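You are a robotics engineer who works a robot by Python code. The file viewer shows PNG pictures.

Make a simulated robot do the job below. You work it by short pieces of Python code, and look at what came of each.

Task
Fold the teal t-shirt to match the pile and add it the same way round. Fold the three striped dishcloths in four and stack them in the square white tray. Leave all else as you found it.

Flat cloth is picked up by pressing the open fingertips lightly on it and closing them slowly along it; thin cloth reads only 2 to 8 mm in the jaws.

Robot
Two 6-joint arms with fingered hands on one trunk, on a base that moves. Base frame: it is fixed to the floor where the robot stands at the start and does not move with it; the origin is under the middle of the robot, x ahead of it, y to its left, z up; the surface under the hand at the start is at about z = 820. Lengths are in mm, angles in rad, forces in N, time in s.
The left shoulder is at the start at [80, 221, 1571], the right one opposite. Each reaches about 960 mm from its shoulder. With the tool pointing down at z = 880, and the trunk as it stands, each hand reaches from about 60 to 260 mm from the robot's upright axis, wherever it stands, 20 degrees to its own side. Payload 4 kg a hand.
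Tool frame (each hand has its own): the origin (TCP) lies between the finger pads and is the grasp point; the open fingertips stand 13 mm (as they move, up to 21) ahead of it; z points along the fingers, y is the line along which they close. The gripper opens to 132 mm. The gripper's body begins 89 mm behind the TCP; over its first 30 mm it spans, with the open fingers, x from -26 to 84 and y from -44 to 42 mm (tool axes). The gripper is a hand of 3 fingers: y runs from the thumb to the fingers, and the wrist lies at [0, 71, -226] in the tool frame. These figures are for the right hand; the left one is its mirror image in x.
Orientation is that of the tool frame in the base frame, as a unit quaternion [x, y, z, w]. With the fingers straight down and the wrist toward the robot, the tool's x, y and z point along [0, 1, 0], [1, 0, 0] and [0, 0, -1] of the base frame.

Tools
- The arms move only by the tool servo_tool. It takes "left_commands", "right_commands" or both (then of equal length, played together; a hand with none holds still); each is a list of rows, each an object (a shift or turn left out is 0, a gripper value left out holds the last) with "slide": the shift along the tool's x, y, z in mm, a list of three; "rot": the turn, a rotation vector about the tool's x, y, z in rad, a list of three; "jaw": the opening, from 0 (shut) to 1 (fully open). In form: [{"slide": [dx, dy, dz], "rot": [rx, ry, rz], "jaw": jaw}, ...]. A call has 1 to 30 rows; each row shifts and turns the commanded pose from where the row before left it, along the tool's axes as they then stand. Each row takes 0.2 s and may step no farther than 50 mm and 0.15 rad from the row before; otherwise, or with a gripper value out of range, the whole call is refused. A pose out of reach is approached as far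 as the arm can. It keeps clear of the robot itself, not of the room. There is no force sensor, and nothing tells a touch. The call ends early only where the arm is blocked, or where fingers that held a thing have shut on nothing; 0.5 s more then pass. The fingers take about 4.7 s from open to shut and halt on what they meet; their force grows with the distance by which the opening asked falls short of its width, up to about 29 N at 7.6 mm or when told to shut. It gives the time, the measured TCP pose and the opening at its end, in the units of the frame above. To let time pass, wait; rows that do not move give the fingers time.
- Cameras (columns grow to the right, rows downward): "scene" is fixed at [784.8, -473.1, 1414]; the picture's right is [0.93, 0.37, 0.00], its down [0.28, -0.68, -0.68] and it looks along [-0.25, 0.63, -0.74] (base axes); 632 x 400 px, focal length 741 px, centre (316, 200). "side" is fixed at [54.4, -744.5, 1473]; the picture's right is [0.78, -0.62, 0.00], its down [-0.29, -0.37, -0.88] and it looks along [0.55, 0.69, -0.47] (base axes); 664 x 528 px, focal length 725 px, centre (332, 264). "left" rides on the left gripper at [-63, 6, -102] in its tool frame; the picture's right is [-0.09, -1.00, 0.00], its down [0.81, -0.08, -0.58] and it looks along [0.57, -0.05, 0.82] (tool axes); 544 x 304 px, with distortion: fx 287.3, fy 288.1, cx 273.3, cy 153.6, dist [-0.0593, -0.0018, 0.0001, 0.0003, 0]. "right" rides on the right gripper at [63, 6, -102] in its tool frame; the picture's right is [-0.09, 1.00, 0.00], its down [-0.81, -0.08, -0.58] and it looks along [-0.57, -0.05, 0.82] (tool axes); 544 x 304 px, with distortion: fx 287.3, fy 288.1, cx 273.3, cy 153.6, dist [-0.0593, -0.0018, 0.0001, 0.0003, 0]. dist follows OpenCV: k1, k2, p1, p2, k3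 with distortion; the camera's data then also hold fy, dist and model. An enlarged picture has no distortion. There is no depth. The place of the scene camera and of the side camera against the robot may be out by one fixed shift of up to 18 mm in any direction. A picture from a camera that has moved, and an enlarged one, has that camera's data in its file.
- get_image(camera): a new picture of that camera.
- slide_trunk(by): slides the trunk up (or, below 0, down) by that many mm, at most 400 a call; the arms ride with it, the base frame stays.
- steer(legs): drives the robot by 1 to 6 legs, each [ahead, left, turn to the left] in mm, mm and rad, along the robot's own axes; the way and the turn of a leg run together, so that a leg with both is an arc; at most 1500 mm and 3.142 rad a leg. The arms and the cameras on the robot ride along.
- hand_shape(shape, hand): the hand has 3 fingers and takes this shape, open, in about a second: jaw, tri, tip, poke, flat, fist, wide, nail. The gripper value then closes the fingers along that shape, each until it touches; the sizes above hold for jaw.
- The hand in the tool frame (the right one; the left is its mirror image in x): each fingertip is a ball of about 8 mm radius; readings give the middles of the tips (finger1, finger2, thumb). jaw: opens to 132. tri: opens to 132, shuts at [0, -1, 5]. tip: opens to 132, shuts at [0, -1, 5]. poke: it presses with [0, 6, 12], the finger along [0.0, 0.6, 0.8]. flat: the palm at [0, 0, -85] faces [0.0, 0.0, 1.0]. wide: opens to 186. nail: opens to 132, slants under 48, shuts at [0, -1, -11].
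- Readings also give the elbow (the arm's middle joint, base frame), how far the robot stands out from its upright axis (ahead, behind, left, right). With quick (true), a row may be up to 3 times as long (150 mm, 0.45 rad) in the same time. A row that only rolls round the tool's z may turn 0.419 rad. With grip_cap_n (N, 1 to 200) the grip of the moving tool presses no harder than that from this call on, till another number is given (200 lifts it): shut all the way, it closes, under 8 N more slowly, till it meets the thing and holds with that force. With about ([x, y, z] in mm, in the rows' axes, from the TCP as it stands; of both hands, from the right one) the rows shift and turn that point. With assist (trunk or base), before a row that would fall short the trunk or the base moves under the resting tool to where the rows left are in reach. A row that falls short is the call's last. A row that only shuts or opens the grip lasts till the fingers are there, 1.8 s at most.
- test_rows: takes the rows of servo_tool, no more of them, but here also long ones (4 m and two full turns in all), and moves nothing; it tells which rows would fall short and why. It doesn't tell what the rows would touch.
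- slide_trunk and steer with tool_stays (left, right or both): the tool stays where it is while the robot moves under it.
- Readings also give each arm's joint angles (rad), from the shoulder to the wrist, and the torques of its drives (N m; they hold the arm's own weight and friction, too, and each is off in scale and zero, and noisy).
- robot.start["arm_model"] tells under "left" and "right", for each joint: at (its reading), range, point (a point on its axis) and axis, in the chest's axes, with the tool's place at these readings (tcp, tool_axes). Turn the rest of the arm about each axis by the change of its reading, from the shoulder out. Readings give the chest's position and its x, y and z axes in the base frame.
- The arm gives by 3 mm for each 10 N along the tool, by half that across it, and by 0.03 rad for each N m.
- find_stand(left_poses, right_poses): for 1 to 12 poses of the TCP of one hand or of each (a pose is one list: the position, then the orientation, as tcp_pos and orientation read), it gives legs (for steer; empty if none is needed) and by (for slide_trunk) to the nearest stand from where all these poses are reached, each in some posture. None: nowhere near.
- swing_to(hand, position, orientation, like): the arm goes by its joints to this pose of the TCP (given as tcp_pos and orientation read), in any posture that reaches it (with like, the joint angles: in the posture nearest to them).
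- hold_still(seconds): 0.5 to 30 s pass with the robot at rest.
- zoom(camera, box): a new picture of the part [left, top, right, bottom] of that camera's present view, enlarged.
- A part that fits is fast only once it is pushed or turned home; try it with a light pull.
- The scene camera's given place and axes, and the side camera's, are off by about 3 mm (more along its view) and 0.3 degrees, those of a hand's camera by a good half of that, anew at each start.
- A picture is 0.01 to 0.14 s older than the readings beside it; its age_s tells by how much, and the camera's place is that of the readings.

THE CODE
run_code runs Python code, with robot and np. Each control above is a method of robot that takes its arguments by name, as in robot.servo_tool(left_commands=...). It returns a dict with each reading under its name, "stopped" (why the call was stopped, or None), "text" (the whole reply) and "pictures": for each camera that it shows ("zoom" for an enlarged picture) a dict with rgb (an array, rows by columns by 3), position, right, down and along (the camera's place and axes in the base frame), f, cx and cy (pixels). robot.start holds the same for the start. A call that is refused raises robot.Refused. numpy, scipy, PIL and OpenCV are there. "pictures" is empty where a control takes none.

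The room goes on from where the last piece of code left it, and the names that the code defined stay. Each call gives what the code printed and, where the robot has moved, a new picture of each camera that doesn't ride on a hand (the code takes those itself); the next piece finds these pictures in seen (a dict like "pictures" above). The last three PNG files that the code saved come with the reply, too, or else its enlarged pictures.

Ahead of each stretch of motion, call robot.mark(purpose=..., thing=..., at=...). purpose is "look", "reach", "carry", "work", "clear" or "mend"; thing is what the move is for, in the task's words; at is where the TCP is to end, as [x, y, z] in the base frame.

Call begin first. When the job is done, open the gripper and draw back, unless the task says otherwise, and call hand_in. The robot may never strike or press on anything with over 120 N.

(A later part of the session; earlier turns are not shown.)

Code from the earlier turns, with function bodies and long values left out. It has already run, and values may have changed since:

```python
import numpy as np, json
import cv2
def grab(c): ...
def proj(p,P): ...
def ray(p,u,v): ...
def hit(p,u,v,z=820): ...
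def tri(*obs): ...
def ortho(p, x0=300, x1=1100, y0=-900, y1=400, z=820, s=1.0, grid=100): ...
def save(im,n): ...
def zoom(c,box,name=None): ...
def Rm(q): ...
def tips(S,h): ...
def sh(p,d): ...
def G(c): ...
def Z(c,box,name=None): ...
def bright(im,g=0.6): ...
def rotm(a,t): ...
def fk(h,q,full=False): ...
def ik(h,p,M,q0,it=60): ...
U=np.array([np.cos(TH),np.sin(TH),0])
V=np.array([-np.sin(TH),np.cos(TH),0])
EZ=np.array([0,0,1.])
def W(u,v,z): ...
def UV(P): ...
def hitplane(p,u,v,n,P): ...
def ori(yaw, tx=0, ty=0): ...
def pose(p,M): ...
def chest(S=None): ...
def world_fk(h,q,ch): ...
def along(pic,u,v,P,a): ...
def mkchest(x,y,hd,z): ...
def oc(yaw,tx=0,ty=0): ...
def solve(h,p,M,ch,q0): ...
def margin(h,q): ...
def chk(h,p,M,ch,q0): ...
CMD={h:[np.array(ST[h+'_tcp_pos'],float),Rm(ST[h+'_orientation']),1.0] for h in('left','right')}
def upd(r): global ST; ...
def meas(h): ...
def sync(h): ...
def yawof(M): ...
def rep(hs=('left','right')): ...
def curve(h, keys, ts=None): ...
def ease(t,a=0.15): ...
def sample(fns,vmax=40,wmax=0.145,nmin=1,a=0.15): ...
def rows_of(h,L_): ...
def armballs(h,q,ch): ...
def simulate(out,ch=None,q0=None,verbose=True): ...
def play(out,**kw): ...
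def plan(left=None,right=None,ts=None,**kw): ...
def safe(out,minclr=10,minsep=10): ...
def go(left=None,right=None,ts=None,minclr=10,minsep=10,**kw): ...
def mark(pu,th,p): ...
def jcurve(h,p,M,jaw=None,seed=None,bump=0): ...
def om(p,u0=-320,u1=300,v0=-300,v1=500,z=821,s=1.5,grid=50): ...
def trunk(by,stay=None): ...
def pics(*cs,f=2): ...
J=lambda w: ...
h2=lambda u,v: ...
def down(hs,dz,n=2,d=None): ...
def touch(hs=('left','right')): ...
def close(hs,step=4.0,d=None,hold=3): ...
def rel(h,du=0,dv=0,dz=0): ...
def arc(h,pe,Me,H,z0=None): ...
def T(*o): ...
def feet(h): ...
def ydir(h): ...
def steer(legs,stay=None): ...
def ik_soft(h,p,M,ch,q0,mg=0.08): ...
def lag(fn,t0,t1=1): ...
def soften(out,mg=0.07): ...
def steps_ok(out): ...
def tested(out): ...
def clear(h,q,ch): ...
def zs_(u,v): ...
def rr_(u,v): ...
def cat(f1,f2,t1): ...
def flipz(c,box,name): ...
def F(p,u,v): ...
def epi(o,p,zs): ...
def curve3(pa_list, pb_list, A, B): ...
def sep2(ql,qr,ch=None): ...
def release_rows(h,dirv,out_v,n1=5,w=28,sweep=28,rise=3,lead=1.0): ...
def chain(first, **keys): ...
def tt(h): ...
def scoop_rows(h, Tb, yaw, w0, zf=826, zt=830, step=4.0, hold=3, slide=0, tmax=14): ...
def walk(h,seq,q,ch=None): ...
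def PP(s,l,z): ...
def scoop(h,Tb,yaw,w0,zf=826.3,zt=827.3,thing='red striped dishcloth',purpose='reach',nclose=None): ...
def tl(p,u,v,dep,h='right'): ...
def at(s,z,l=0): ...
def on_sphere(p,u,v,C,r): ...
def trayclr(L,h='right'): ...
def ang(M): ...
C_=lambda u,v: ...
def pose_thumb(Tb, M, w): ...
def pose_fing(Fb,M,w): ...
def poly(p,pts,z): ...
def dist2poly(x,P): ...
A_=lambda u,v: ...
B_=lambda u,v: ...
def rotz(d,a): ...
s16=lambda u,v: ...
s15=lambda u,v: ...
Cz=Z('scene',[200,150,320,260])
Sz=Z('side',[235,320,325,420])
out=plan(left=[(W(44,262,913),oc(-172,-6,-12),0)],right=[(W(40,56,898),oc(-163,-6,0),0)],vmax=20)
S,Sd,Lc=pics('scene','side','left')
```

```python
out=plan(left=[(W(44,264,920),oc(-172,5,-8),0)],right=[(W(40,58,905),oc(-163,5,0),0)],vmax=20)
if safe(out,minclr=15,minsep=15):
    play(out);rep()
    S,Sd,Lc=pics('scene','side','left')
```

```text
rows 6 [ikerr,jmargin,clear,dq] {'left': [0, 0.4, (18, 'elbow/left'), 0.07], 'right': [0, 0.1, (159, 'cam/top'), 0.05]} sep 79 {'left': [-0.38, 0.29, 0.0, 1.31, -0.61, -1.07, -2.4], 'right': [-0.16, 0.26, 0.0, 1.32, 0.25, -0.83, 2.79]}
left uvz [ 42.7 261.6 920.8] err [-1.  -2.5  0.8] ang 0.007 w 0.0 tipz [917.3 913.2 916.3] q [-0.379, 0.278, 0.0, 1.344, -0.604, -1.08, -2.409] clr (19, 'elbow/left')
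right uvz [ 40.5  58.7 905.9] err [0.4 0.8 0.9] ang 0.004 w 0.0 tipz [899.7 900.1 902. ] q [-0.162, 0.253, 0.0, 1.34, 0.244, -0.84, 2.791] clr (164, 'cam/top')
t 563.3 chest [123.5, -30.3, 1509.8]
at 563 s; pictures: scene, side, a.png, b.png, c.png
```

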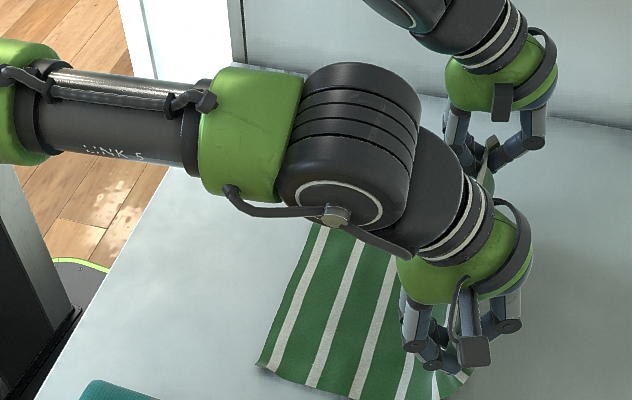

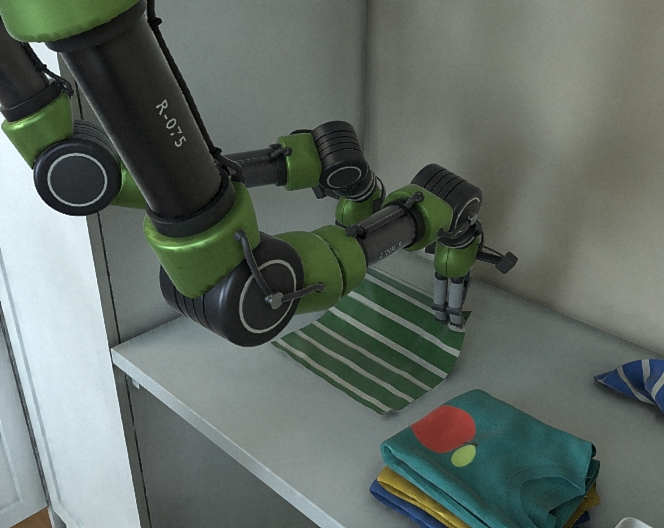

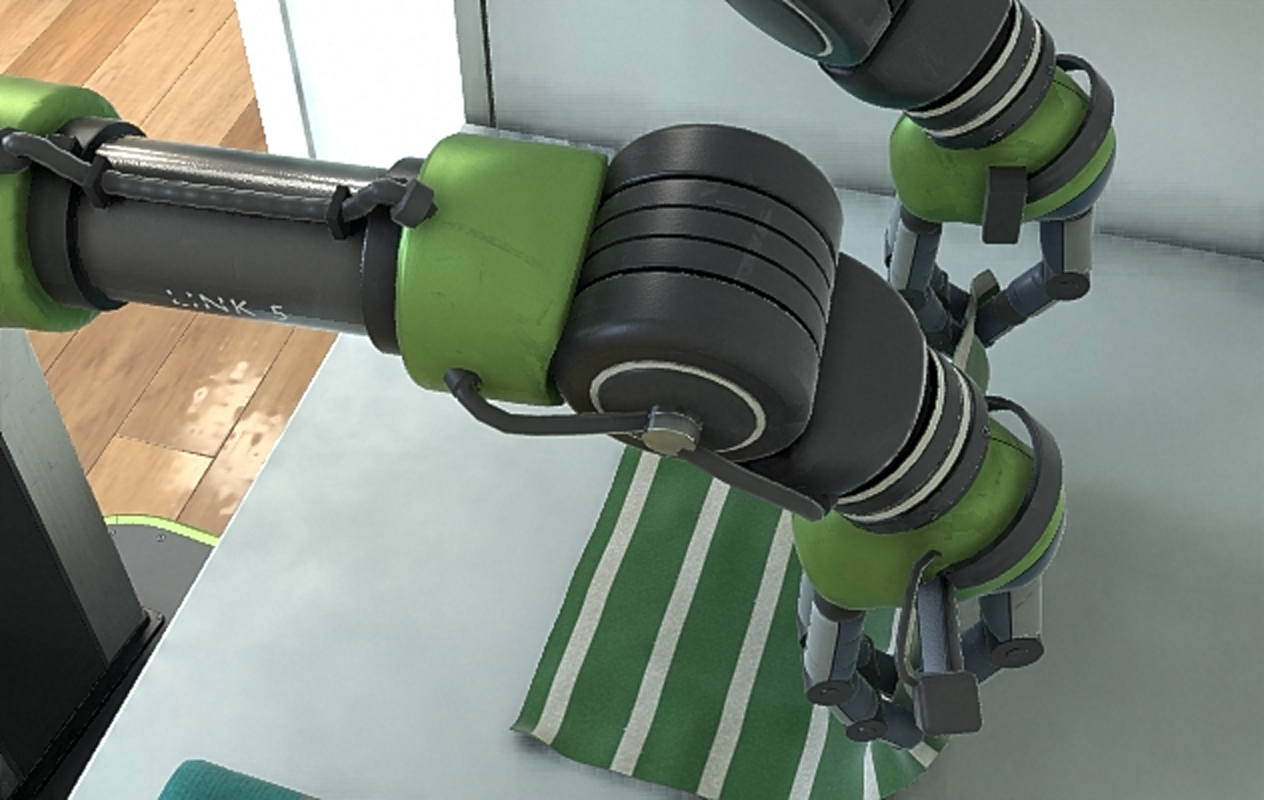

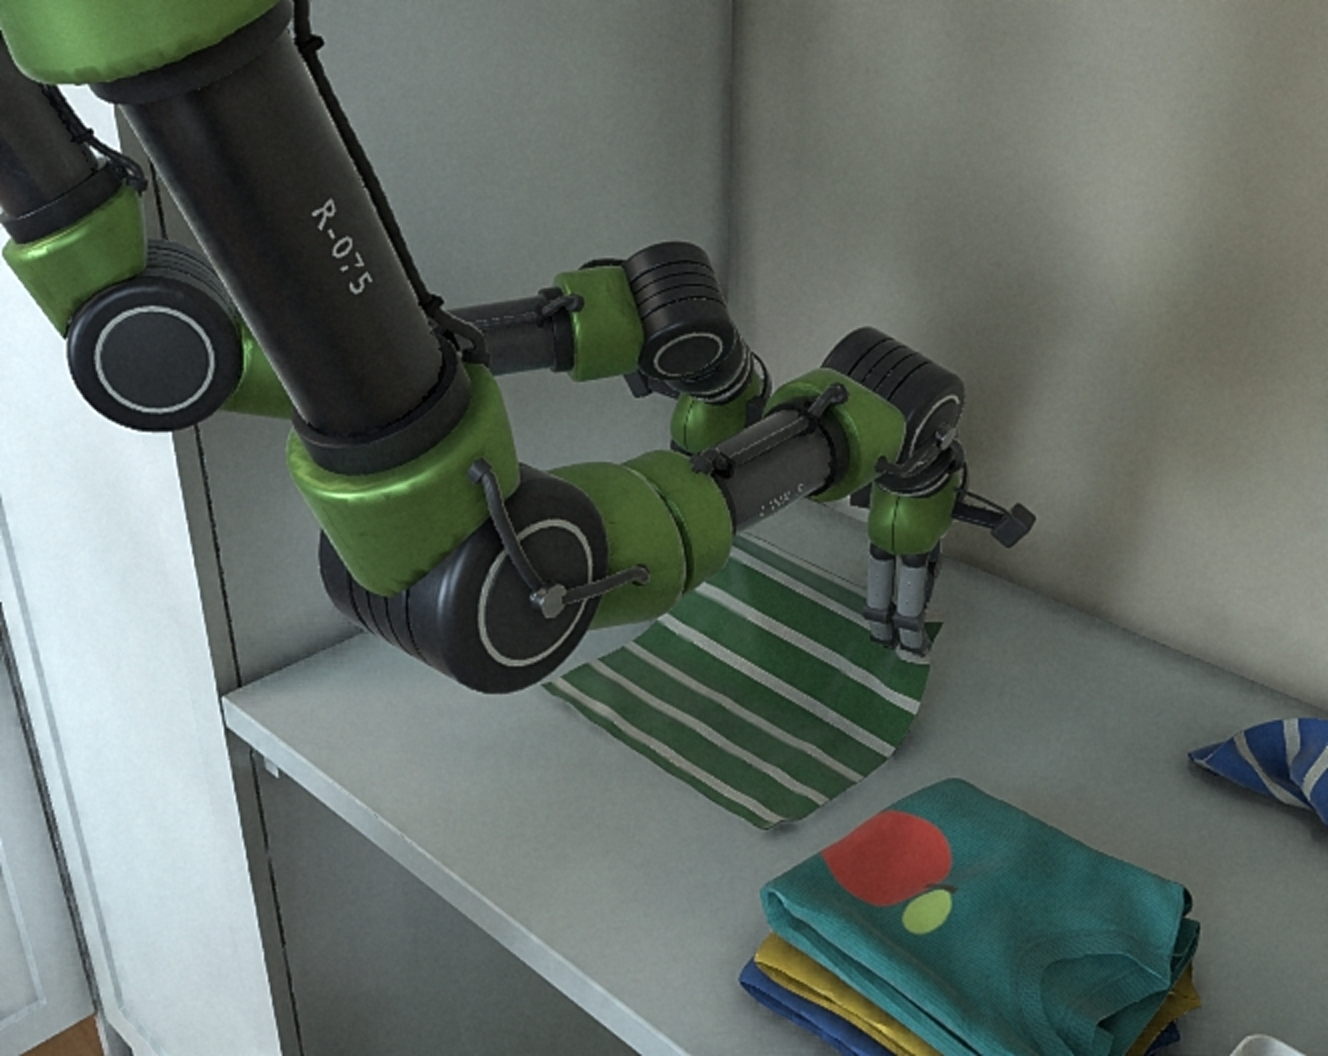

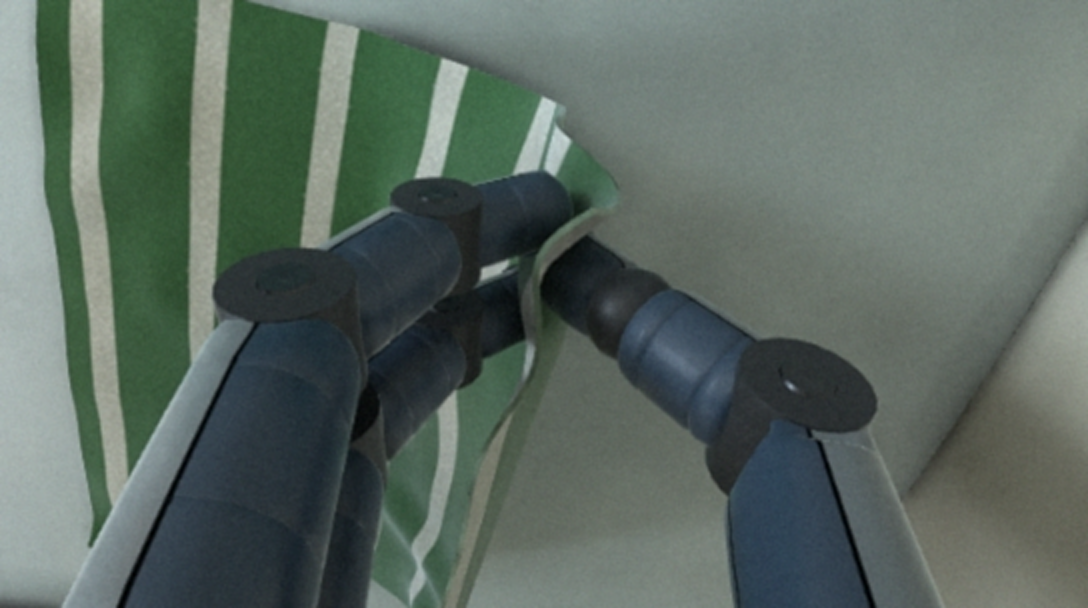

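```python
a=om(S,-180,80,0,330,z=822,s=2,grid=20);b=om(Sd,-180,80,0,330,z=822,s=2,grid=20);c_=om(Lc,-180,80,0,330,z=822,s=2,grid=20)
save(np.hstack([a,b]),'a.png');save(c_,'b.png')
print('A',T((S,*h2(511,729)),(Sd,*h2(764,829))),'B',UV(hit(Sd,*h2(541,685),z=822)))
for nm,u_,v_ in[('Rs6',540,738),('Rs5',621,771),('Rs4',708,797)]: print(nm,UV(hit(S,*h2(u_,v_),z=822)))
for nm,u_,v_ in[('Ls4',344,24),('Ledge',250,2),('Lnear',37,5),('Lnear2',90,545)]: print(nm,UV(hit(Lc,*h2(u_,v_),z=822)))
Cz=Z('scene',[430,110,550,220]);save(cv2.resize(Cz['rgb'],None,fx=1.5,fy=1.5,interpolation=cv2.INTER_CUBIC),'c.png')
Rr=G('right')
print('D',T((Sd,*h2(942,623)),(S,*h2(0,0))) if False else '')
```

```text
A (array([-125.5,   49.1,  823.8]), [3.1, 3.1]) B [-113.9  300.   822. ]
Rs6 [-110.8   45.5  822. ]
Rs5 [-70.9  39.  822. ]
Rs4 [-30.6  36.8 822. ]
Ls4 [-22.4 294.  822. ]
Ledge [-51.7 294.6 822. ]
Lnear [-118.4  281.9  822. ]
Lnear2 [-131.7   33.4  822. ]
D
at 563 s; pictures: a.png, b.png, c.png
```

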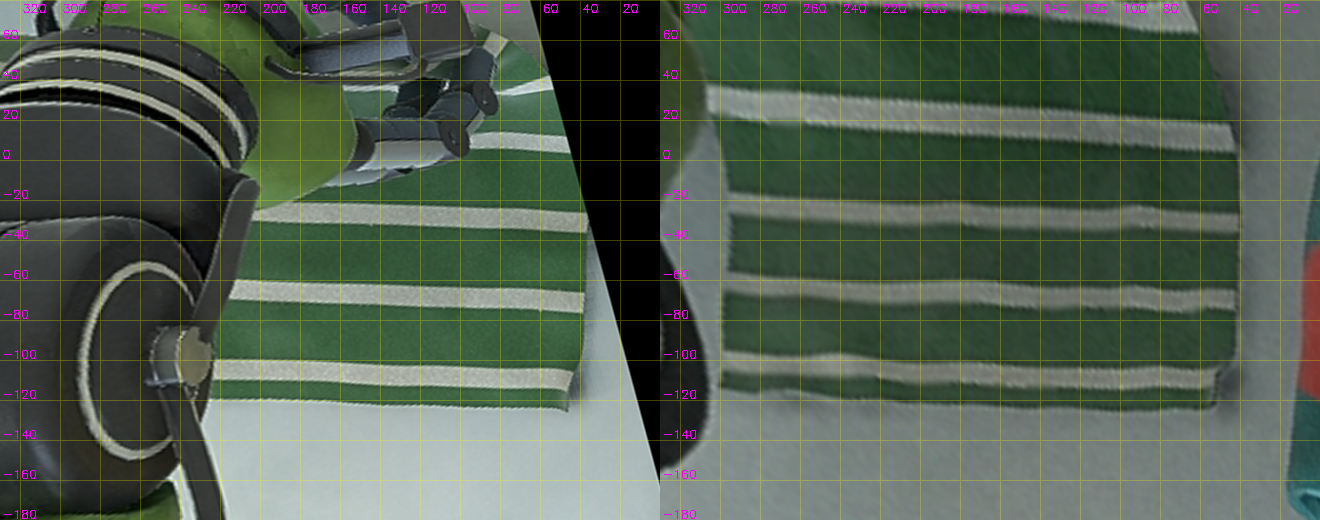

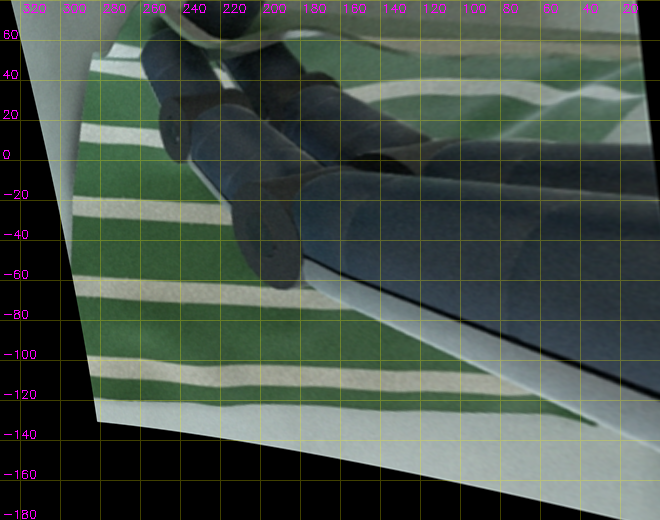

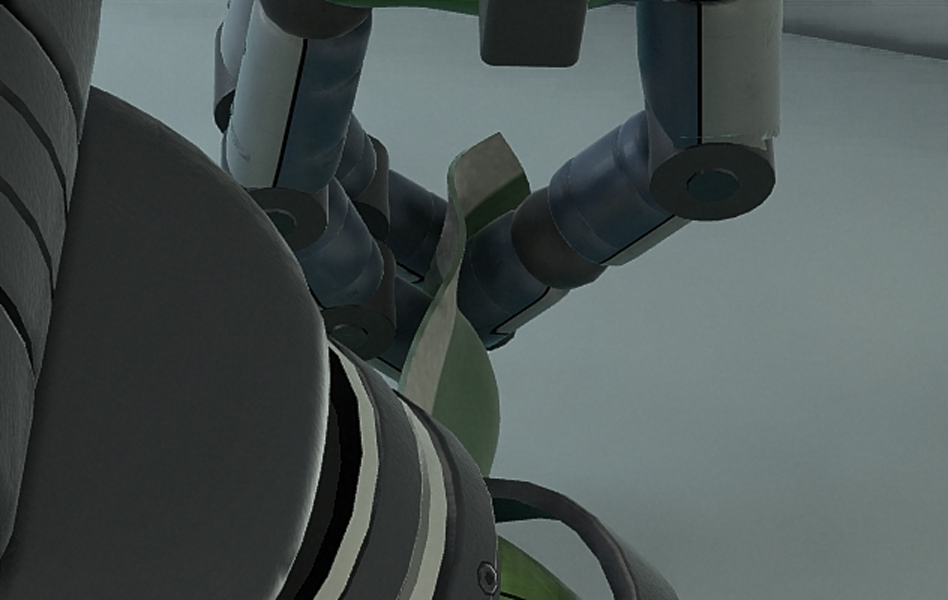

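```python
mark('work','green striped dishcloth',W(-71,63,851))
out=plan(left=[(W(8,264,917),oc(-175,11,-5),0),(W(-38,265.5,894),oc(-179,20,-2),0),(W(-78,266,851),oc(-182,28,0),0)],
         right=[(W(5,60.5,903),oc(-164,11,0),0),(W(-35,62,885),oc(-166,20,0),0),(W(-71,63,851),oc(-168,28,-2),0)],ts=[0.28,0.62,1],vmax=16)
if safe(out,minclr=15,minsep=15):
    play(out);rep()
    S,Sd=pics('scene','side');Lc=G('left');Rr=G('right')
    save(np.hstack([om(p_,-180,80,0,330,z=824,s=2,grid=20) for p_ in(S,Sd)]),'c.png')
```

```text
rows 12 [ikerr,jmargin,clear,dq] {'left': [0, 0.6, (19, 'elbow/left'), 0.12], 'right': [0, 0.21, (21, 'cam/top'), 0.18]} sep 81 {'left': [-0.56, -0.2, 0.0, 1.53, -1.24, -0.63, -1.69], 'right': [-0.14, -0.19, 0.0, 1.52, 0.92, -0.25, 2.19]}
left uvz [-78.7 265.1 851.7] err [-0.6 -1.   0.7] ang 0.003 w 0.0 tipz [845.7 844.9 848.9] q [-0.565, -0.204, 0.0, 1.541, -1.236, -0.639, -1.7] clr (79, 'fore/left')
right uvz [-70.4  62.6 851.1] err [ 0.6 -0.3  0.1] ang 0.007 w 0.0 tipz [844.1 845.3 848.6] q [-0.15, -0.199, 0.0, 1.534, 0.888, -0.243, 2.22] clr (24, 'cam/top')
t 566.4 chest [121.6, -30.2, 1509.8]
at 567 s; pictures: scene, side, a.png, b.png, c.png
```

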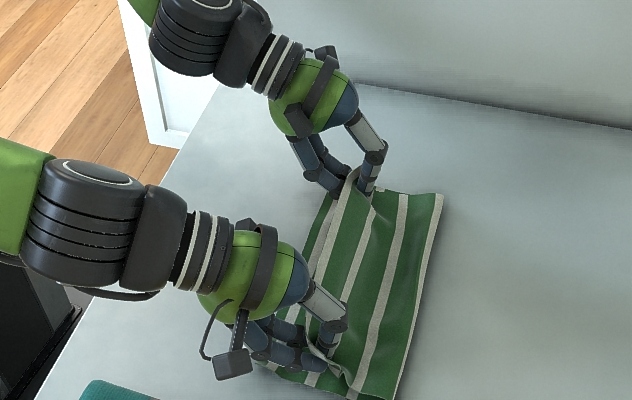

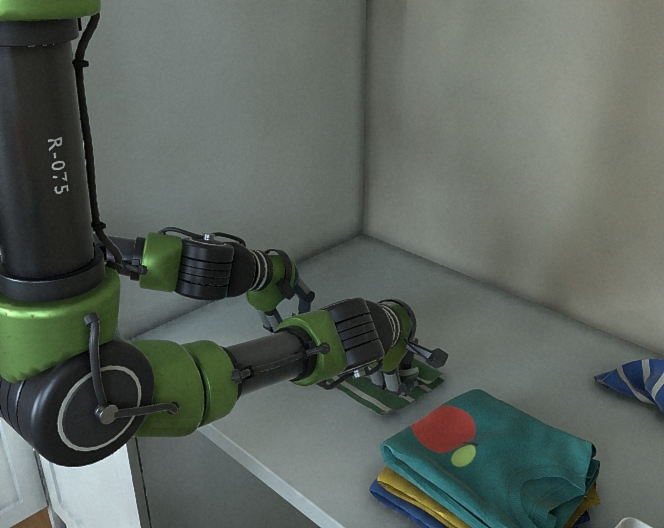

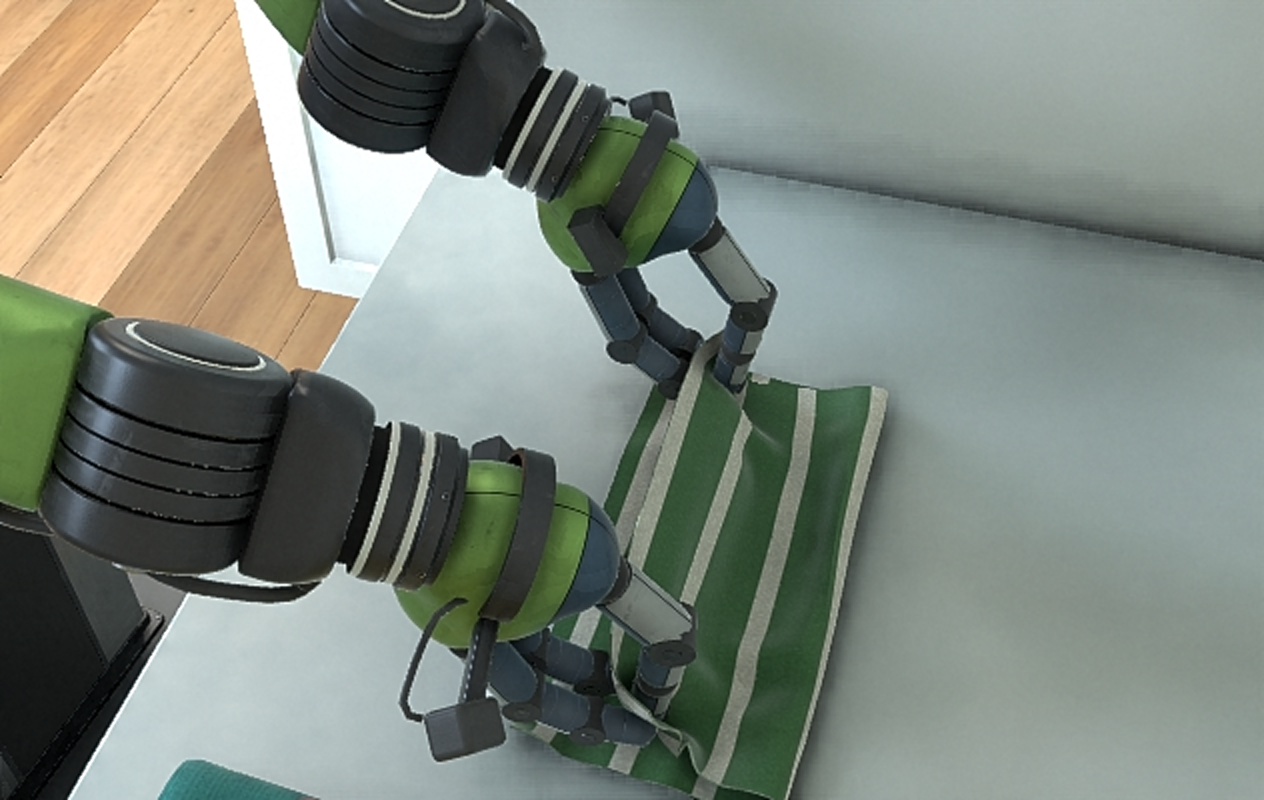

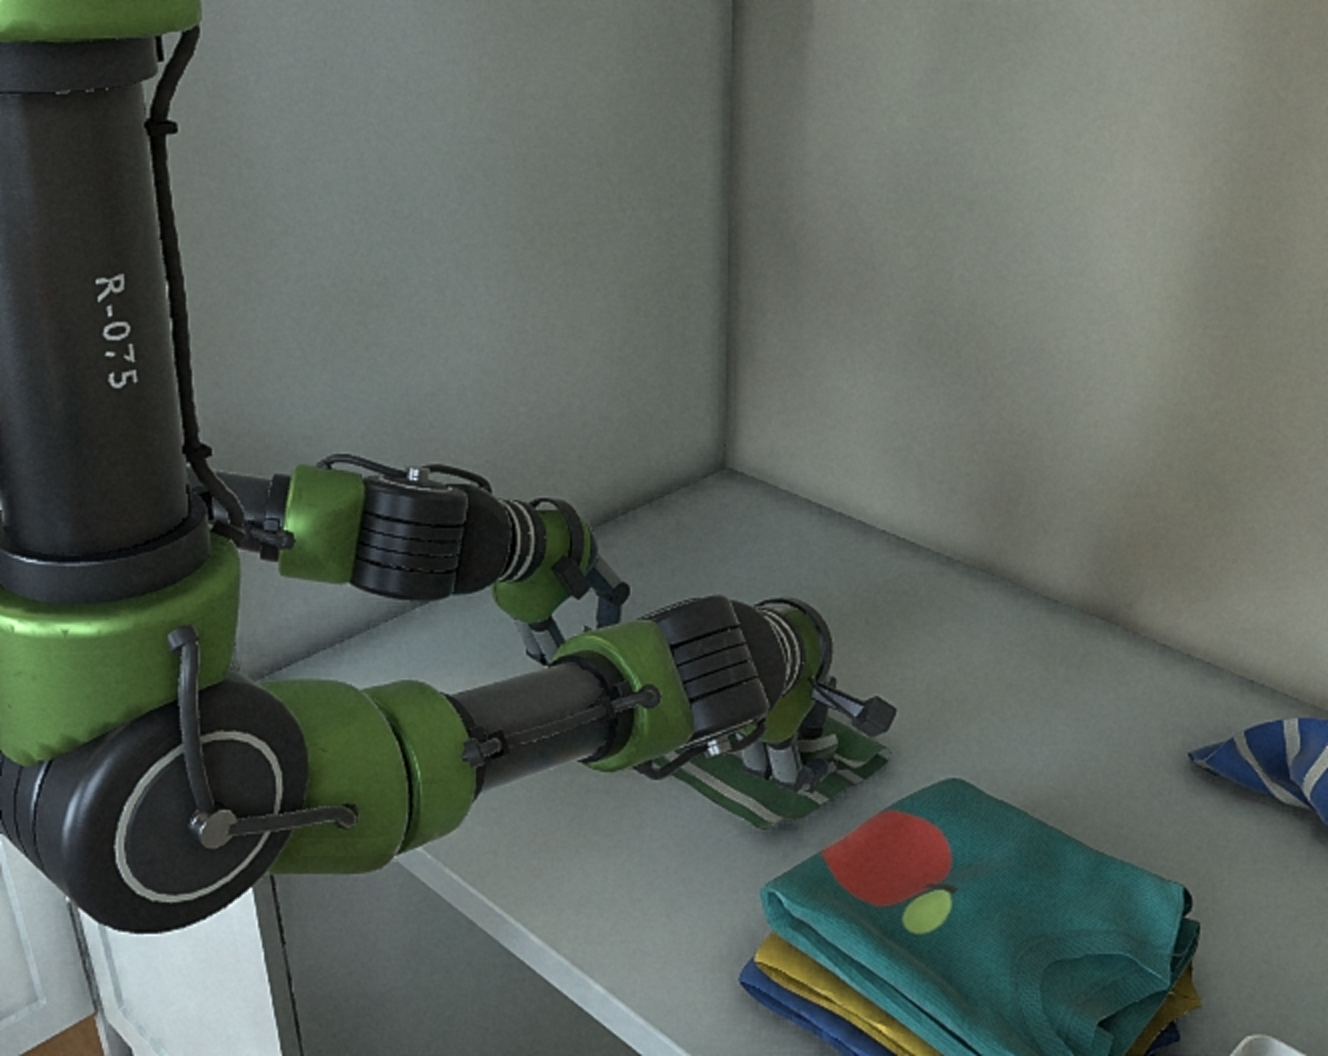

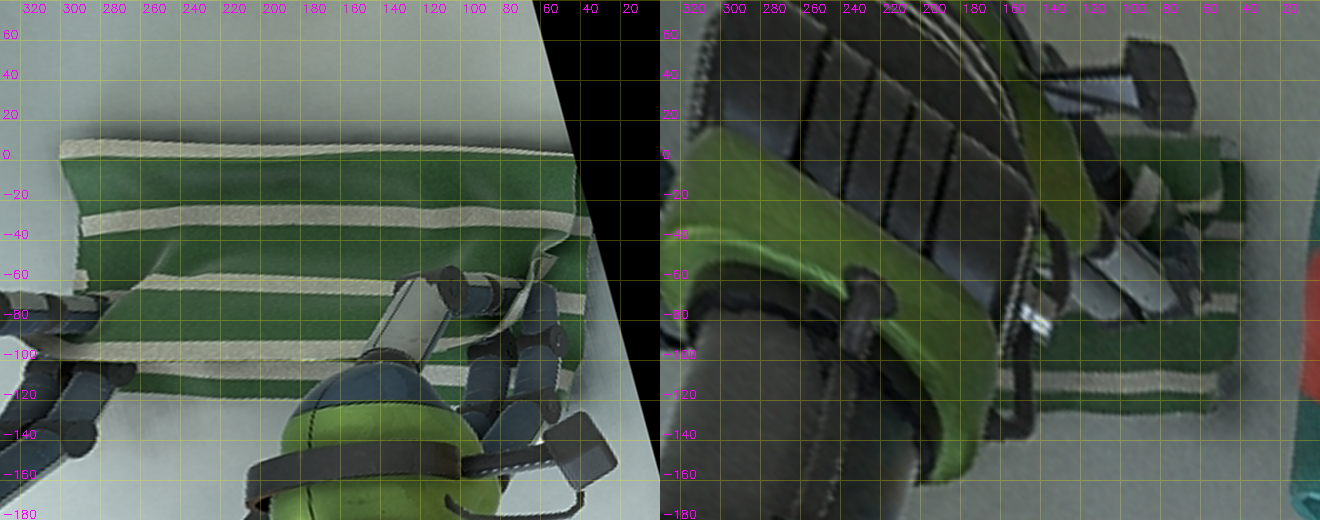

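```python
mark('work','green striped dishcloth',W(-84,63,849))
out=plan(left=[(W(-81,265,849),oc(-182,33,0),0)],right=[(W(-84,63,849),oc(-163,32,-2),0)],vmax=5,nmin=3)
old={h:list(CMD[h]) for h in CMD}
for h in out: CMD[h]=list(out[h][-1])
Lr={'left':release_rows('left',-U,V*4,n1=4,w=26,sweep=22,rise=4),'right':release_rows('right',-U,-V*0,n1=4,w=26,sweep=36,rise=5)}
for h in old: CMD[h]=old[h]
first={h:out[h]+Lr[h] for h in out}
out=chain(first,left=[(W(-150,290,880),oc(-180,30,0),J(33)),(W(-275,355,945),oc(-178,25,0),J(33))],
          right=[(W(-150,75,885),oc(-152,26,0),J(40)),(W(-140,140,935),oc(-125,10,0),J(48))],ts=[0.35,1],vmax=30)
if safe(out,minclr=12,minsep=15):
    n1=len(first['left']);play({h:out[h][:3] for h in out});mark('clear','green striped dishcloth',W(-140,140,935));play({h:out[h][3:] for h in out});rep()
    S,Sd=pics('scene','side');Lc=G('left');Rr=G('right')
    save(np.hstack([om(p_,-180,80,0,330,z=824,s=2,grid=20) for p_ in(S,Sd)]),'c.png')
```

```text
rows 22 [ikerr,jmargin,clear,dq] {'left': [0, 0.4, (34, 'cam/left'), 0.11], 'right': [0, 0.69, (15, 'cam/top'), 0.18]} sep 136 {'left': [-1.11, -0.74, 0.0, 2.16, -1.16, -1.24, -1.56], 'right': [-0.24, -0.16, 0.0, 1.87, 0.68, -1.15, 2.19]}
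left uvz [-274.7  354.5  945.4] err [ 0.3 -0.4  0.4] ang 0.001 w 32.1 tipz [931.2 929.9 952. ] q [-1.14, -0.74, 0.0, 2.164, -1.159, -1.26, -1.552] clr (34, 'cam/left')
right uvz [-139.2  140.2  935.1] err [0.7 0.3 0.1] ang 0.005 w 47.4 tipz [925.  924.3 937.1] q [-0.237, -0.164, 0.0, 1.878, 0.681, -1.143, 2.192] clr (191, 'cam/top')
t 573.0 chest [120.8, -29.3, 1509.8]
at 573 s; pictures: scene, side, a.png, b.png, c.png
```

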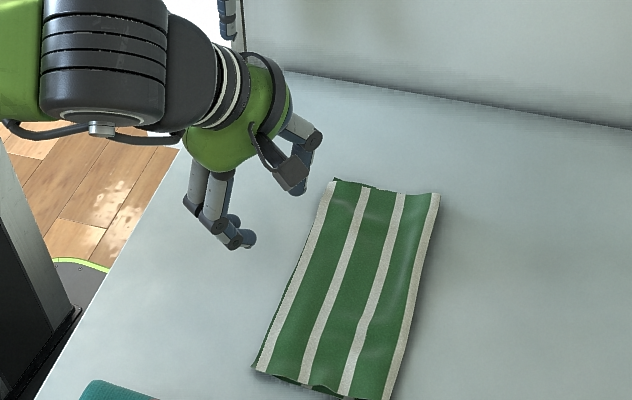

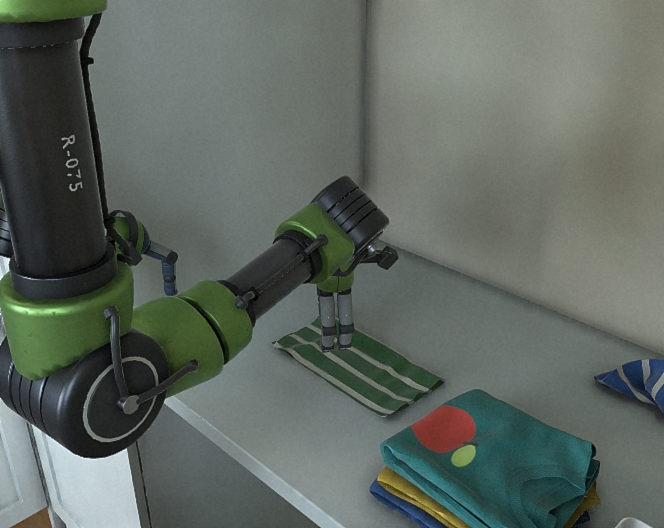

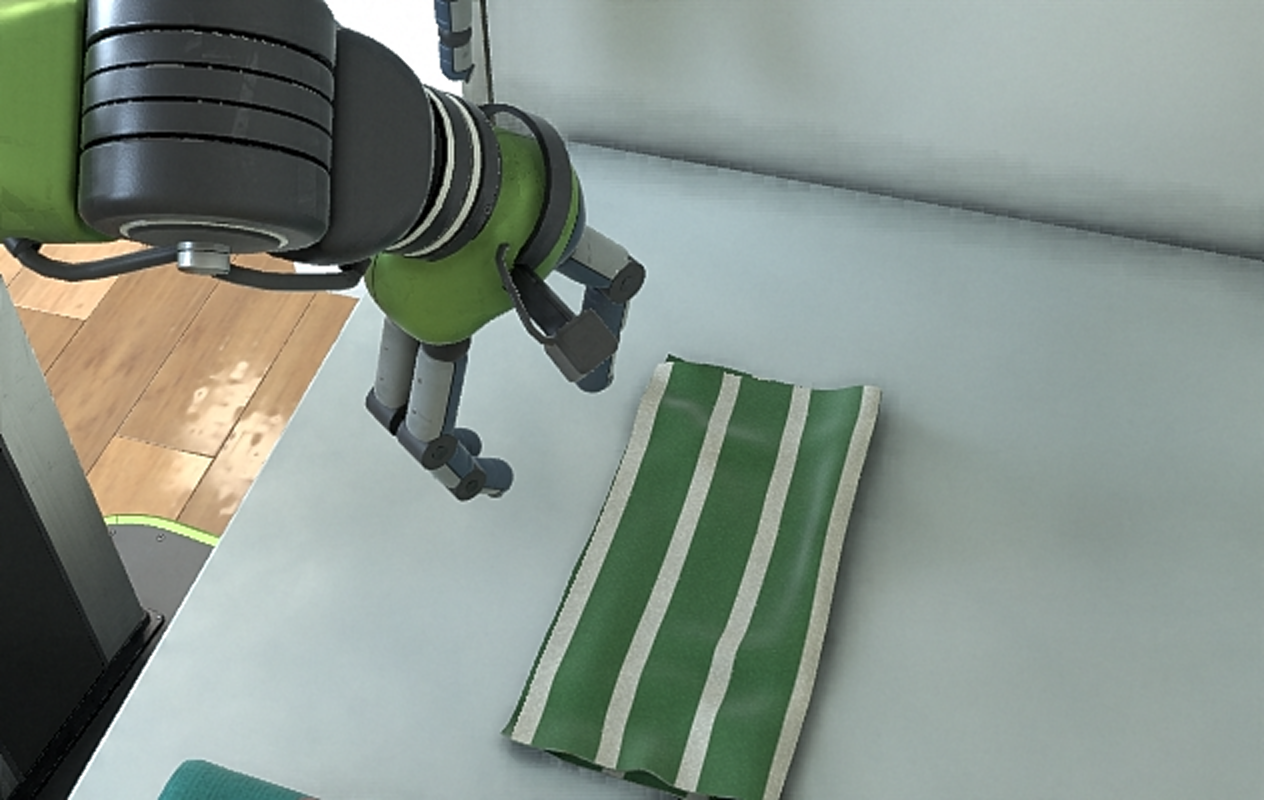

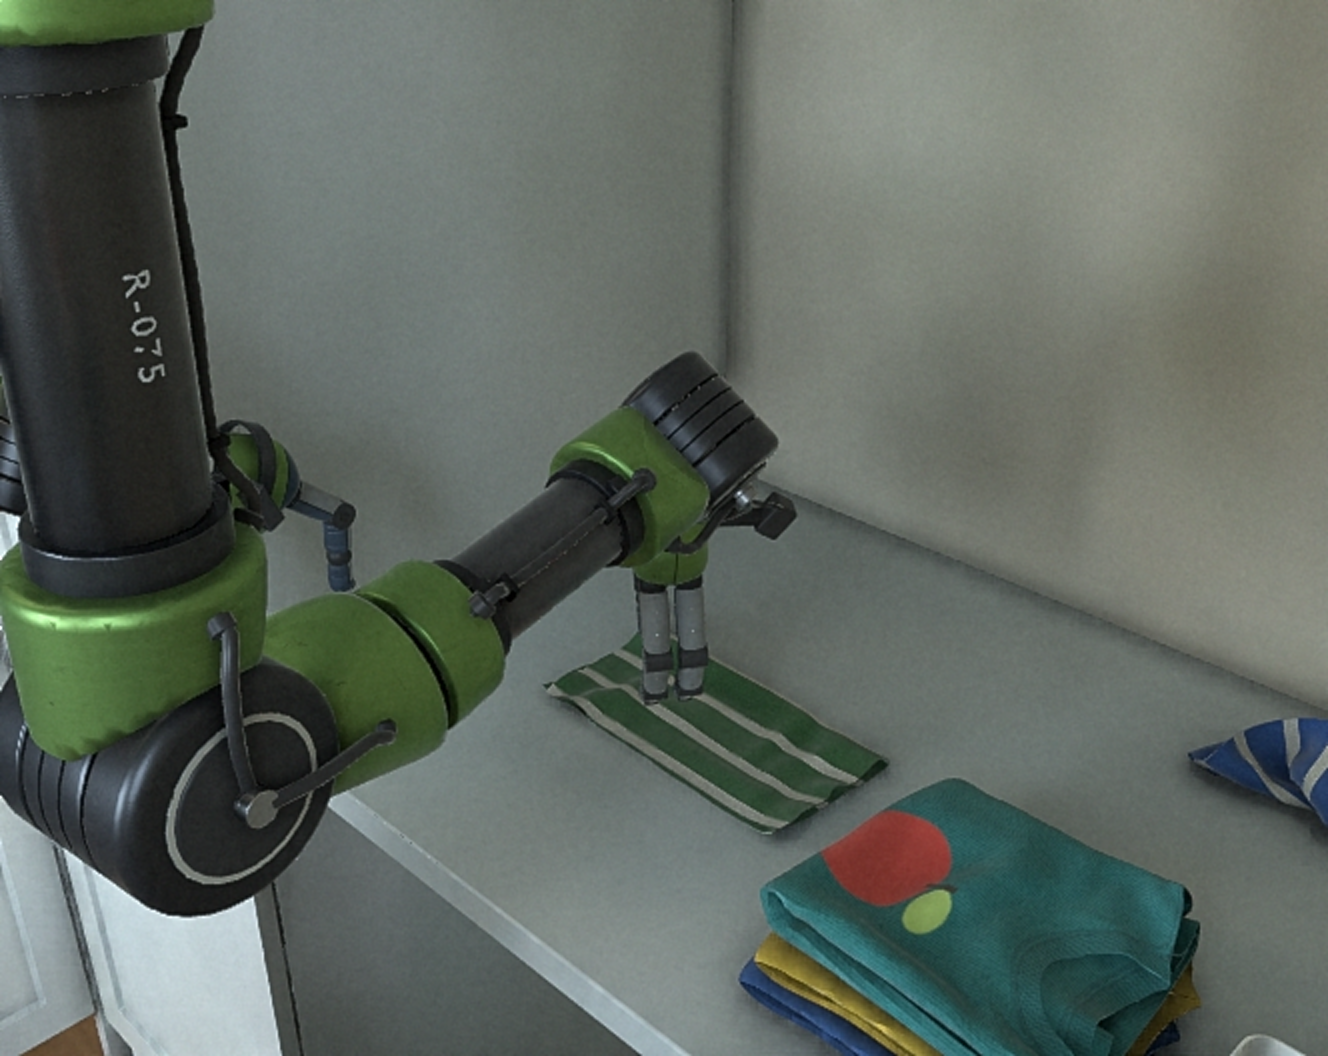

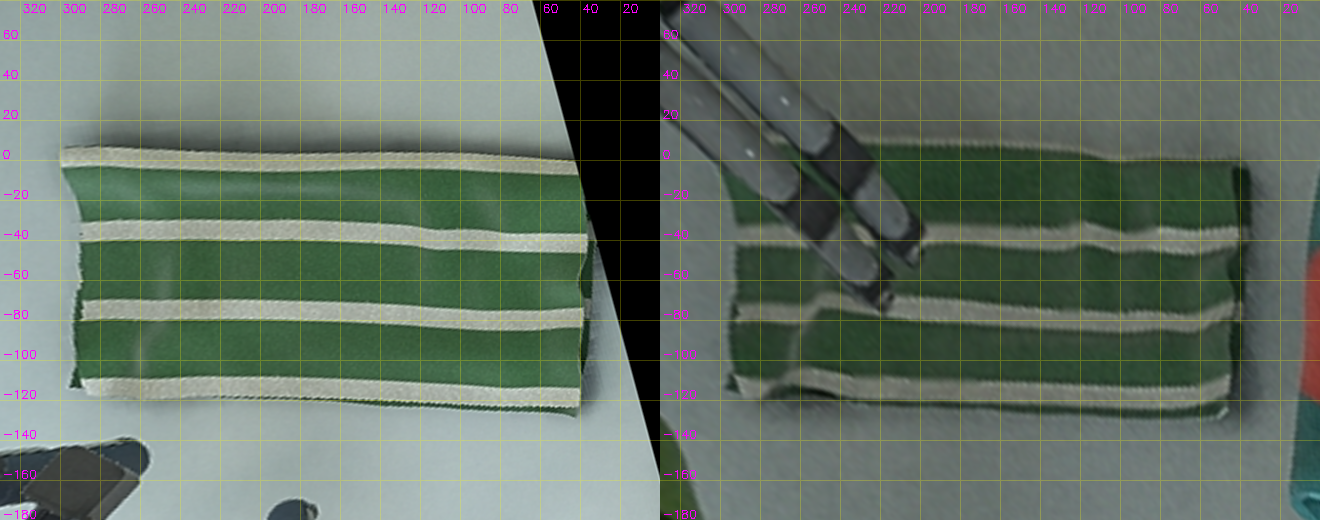

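```python
print('pile corner',[UV(hit(Sd,*h2(955,779),z=z_)).round() for z_ in(865,875,885)],UV(hit(Sd,*h2(762,890),z=875)).round())
rows=scoop_rows('right',(-55,301),-92,50,zf=827.6,zt=825.4,slide=50)
mark('reach','green striped dishcloth',rows[0][0])
out=plan(right=[(W(-85,225,905),oc(-102,2,0),J(50)),(rows[0][0]+EZ*25,rows[0][1],rows[0][2])],vmax=28)
o2=chain(out,right=[(rows[0][0]+EZ*10,rows[0][1],rows[0][2]),rows[0]],vmax=13)
o2['right']+=[rows[0]]+rows[1:8]
if safe(o2,minclr=10):
    play(o2);rep(('right',));print(feet('right'),len(rows))
    Rr,=pics('right')
    c=proj(G('scene'),W(-55,265,835));Z('scene',[c[0]-70,c[1]-50,c[0]+70,c[1]+50],'b.png')
    c=proj(G('side'),W(-55,265,835));Z('side',[c[0]-70,c[1]-50,c[0]+70,c[1]+50],'c.png')
```

```text
pile corner [array([-32., -38., 865.]), array([-43., -44., 875.]), array([-55., -51., 885.])] [-216.  -23.  875.]
rows 18 [ikerr,jmargin,clear,dq] {'right': [0, 0.73, (88, 'cam/top'), 0.16]} sep 159 {'right': [-0.49, 0.38, 0.0, 0.95, 0.65, -1.14, 1.75]}
right uvz [-53.8 255.1 835.3] err [2.7 1.4 4.3] ang 0.011 w 23.9 tipz [831.6 830.3 830.4] q [-0.494, 0.37, 0.0, 0.986, 0.654, -1.147, 1.768] clr (95, 'cam/top')
t 577.3 chest [120.3, -29.1, 1509.9]
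[[-43.0, 234.1, 831.6], [-66.0, 234.7, 830.3], [-53.4, 275.3, 830.4]] 15
at 577 s; pictures: scene, side, a.png, b.png, c.png
```

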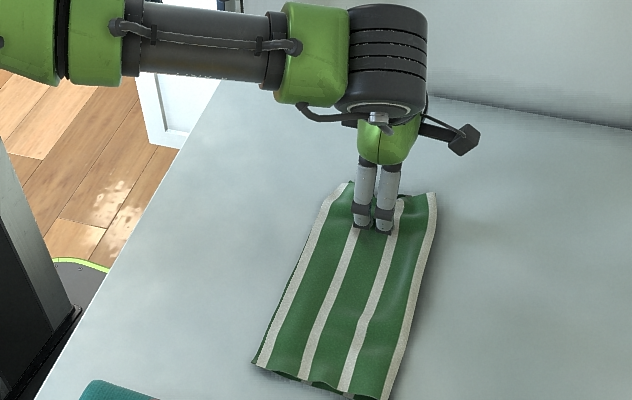

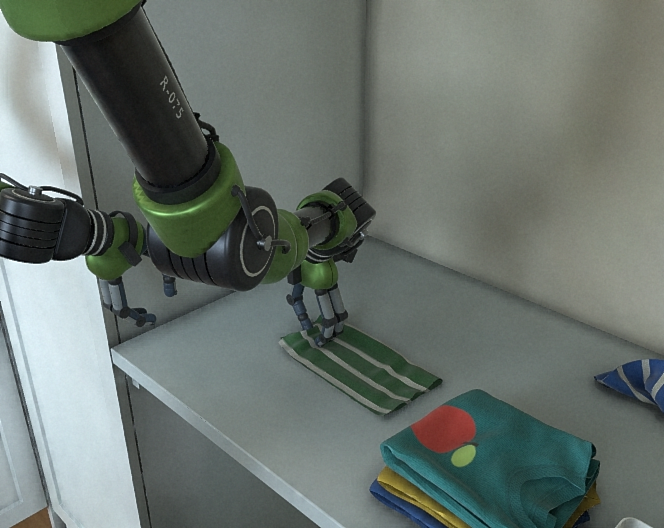

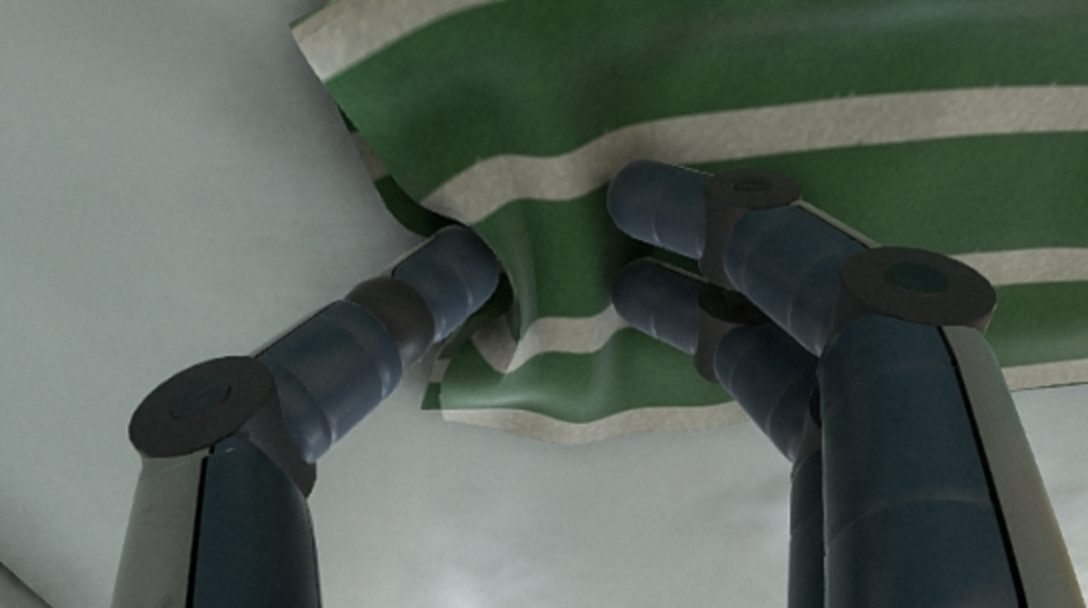

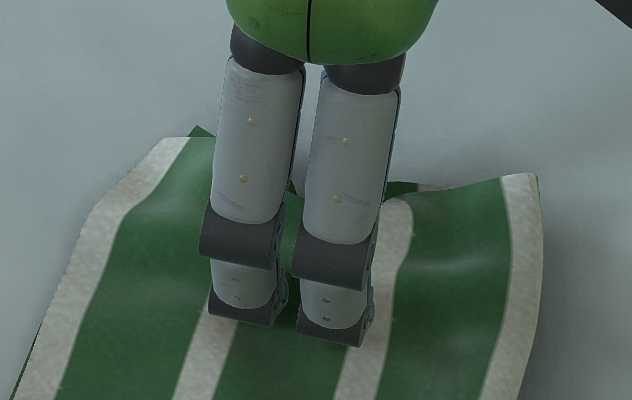

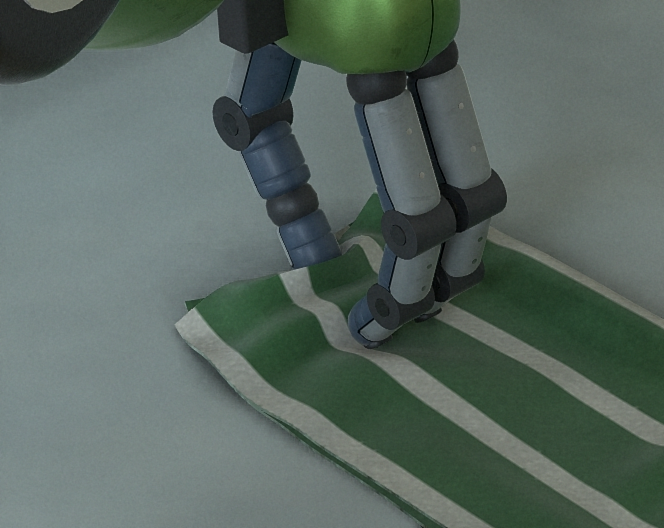

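```python
play({'right':rows[8:]});rep(('right',))
p0=UV(CMD['right'][0]);print(p0)
mark('work','green striped dishcloth',W(-60,100,852))
out=plan(right=[(W(p0[0],p0[1]-14,868),oc(-92,0,0),0),(W(-58,180,892),oc(-93,10,0),0)],vmax=16)
if safe(out):
    play(out);rep(('right',))
    Rr,=pics('right')
    c=proj(G('scene'),W(-55,180,860));Z('scene',[c[0]-110,c[1]-70,c[0]+110,c[1]+70],'b.png')
    c=proj(G('side'),W(-55,180,860));Z('side',[c[0]-80,c[1]-60,c[0]+80,c[1]+60],'c.png')
```

```text
right uvz [-55.1 244.5 831.5] err [1.8 1.3 2. ] ang 0.006 w 12.4 tipz [831.  831.3 831.3] q [-0.503, 0.375, 0.0, 0.979, 0.579, -1.157, 1.806] clr (90, 'cam/top')
t 579.0 chest [121.2, -28.3, 1509.8]
[-57.  243.4 829.5]
rows 8 [ikerr,jmargin,clear,dq] {'right': [0, 0.6, (93, 'cam/top'), 0.08]} sep 162 {'right': [-0.24, 0.23, 0.0, 1.29, 0.87, -1.41, 1.65]}
right uvz [-56.5 180.3 892.5] err [1.4 0.5 0.5] ang 0.005 w 11.0 tipz [887.8 888.1 894.2] q [-0.246, 0.223, 0.0, 1.314, 0.869, -1.41, 1.655] clr (149, 'cam/top')
t 581.1 chest [121.5, -29.2, 1509.8]
at 581 s; pictures: scene, side, a.png, b.png, c.png
```

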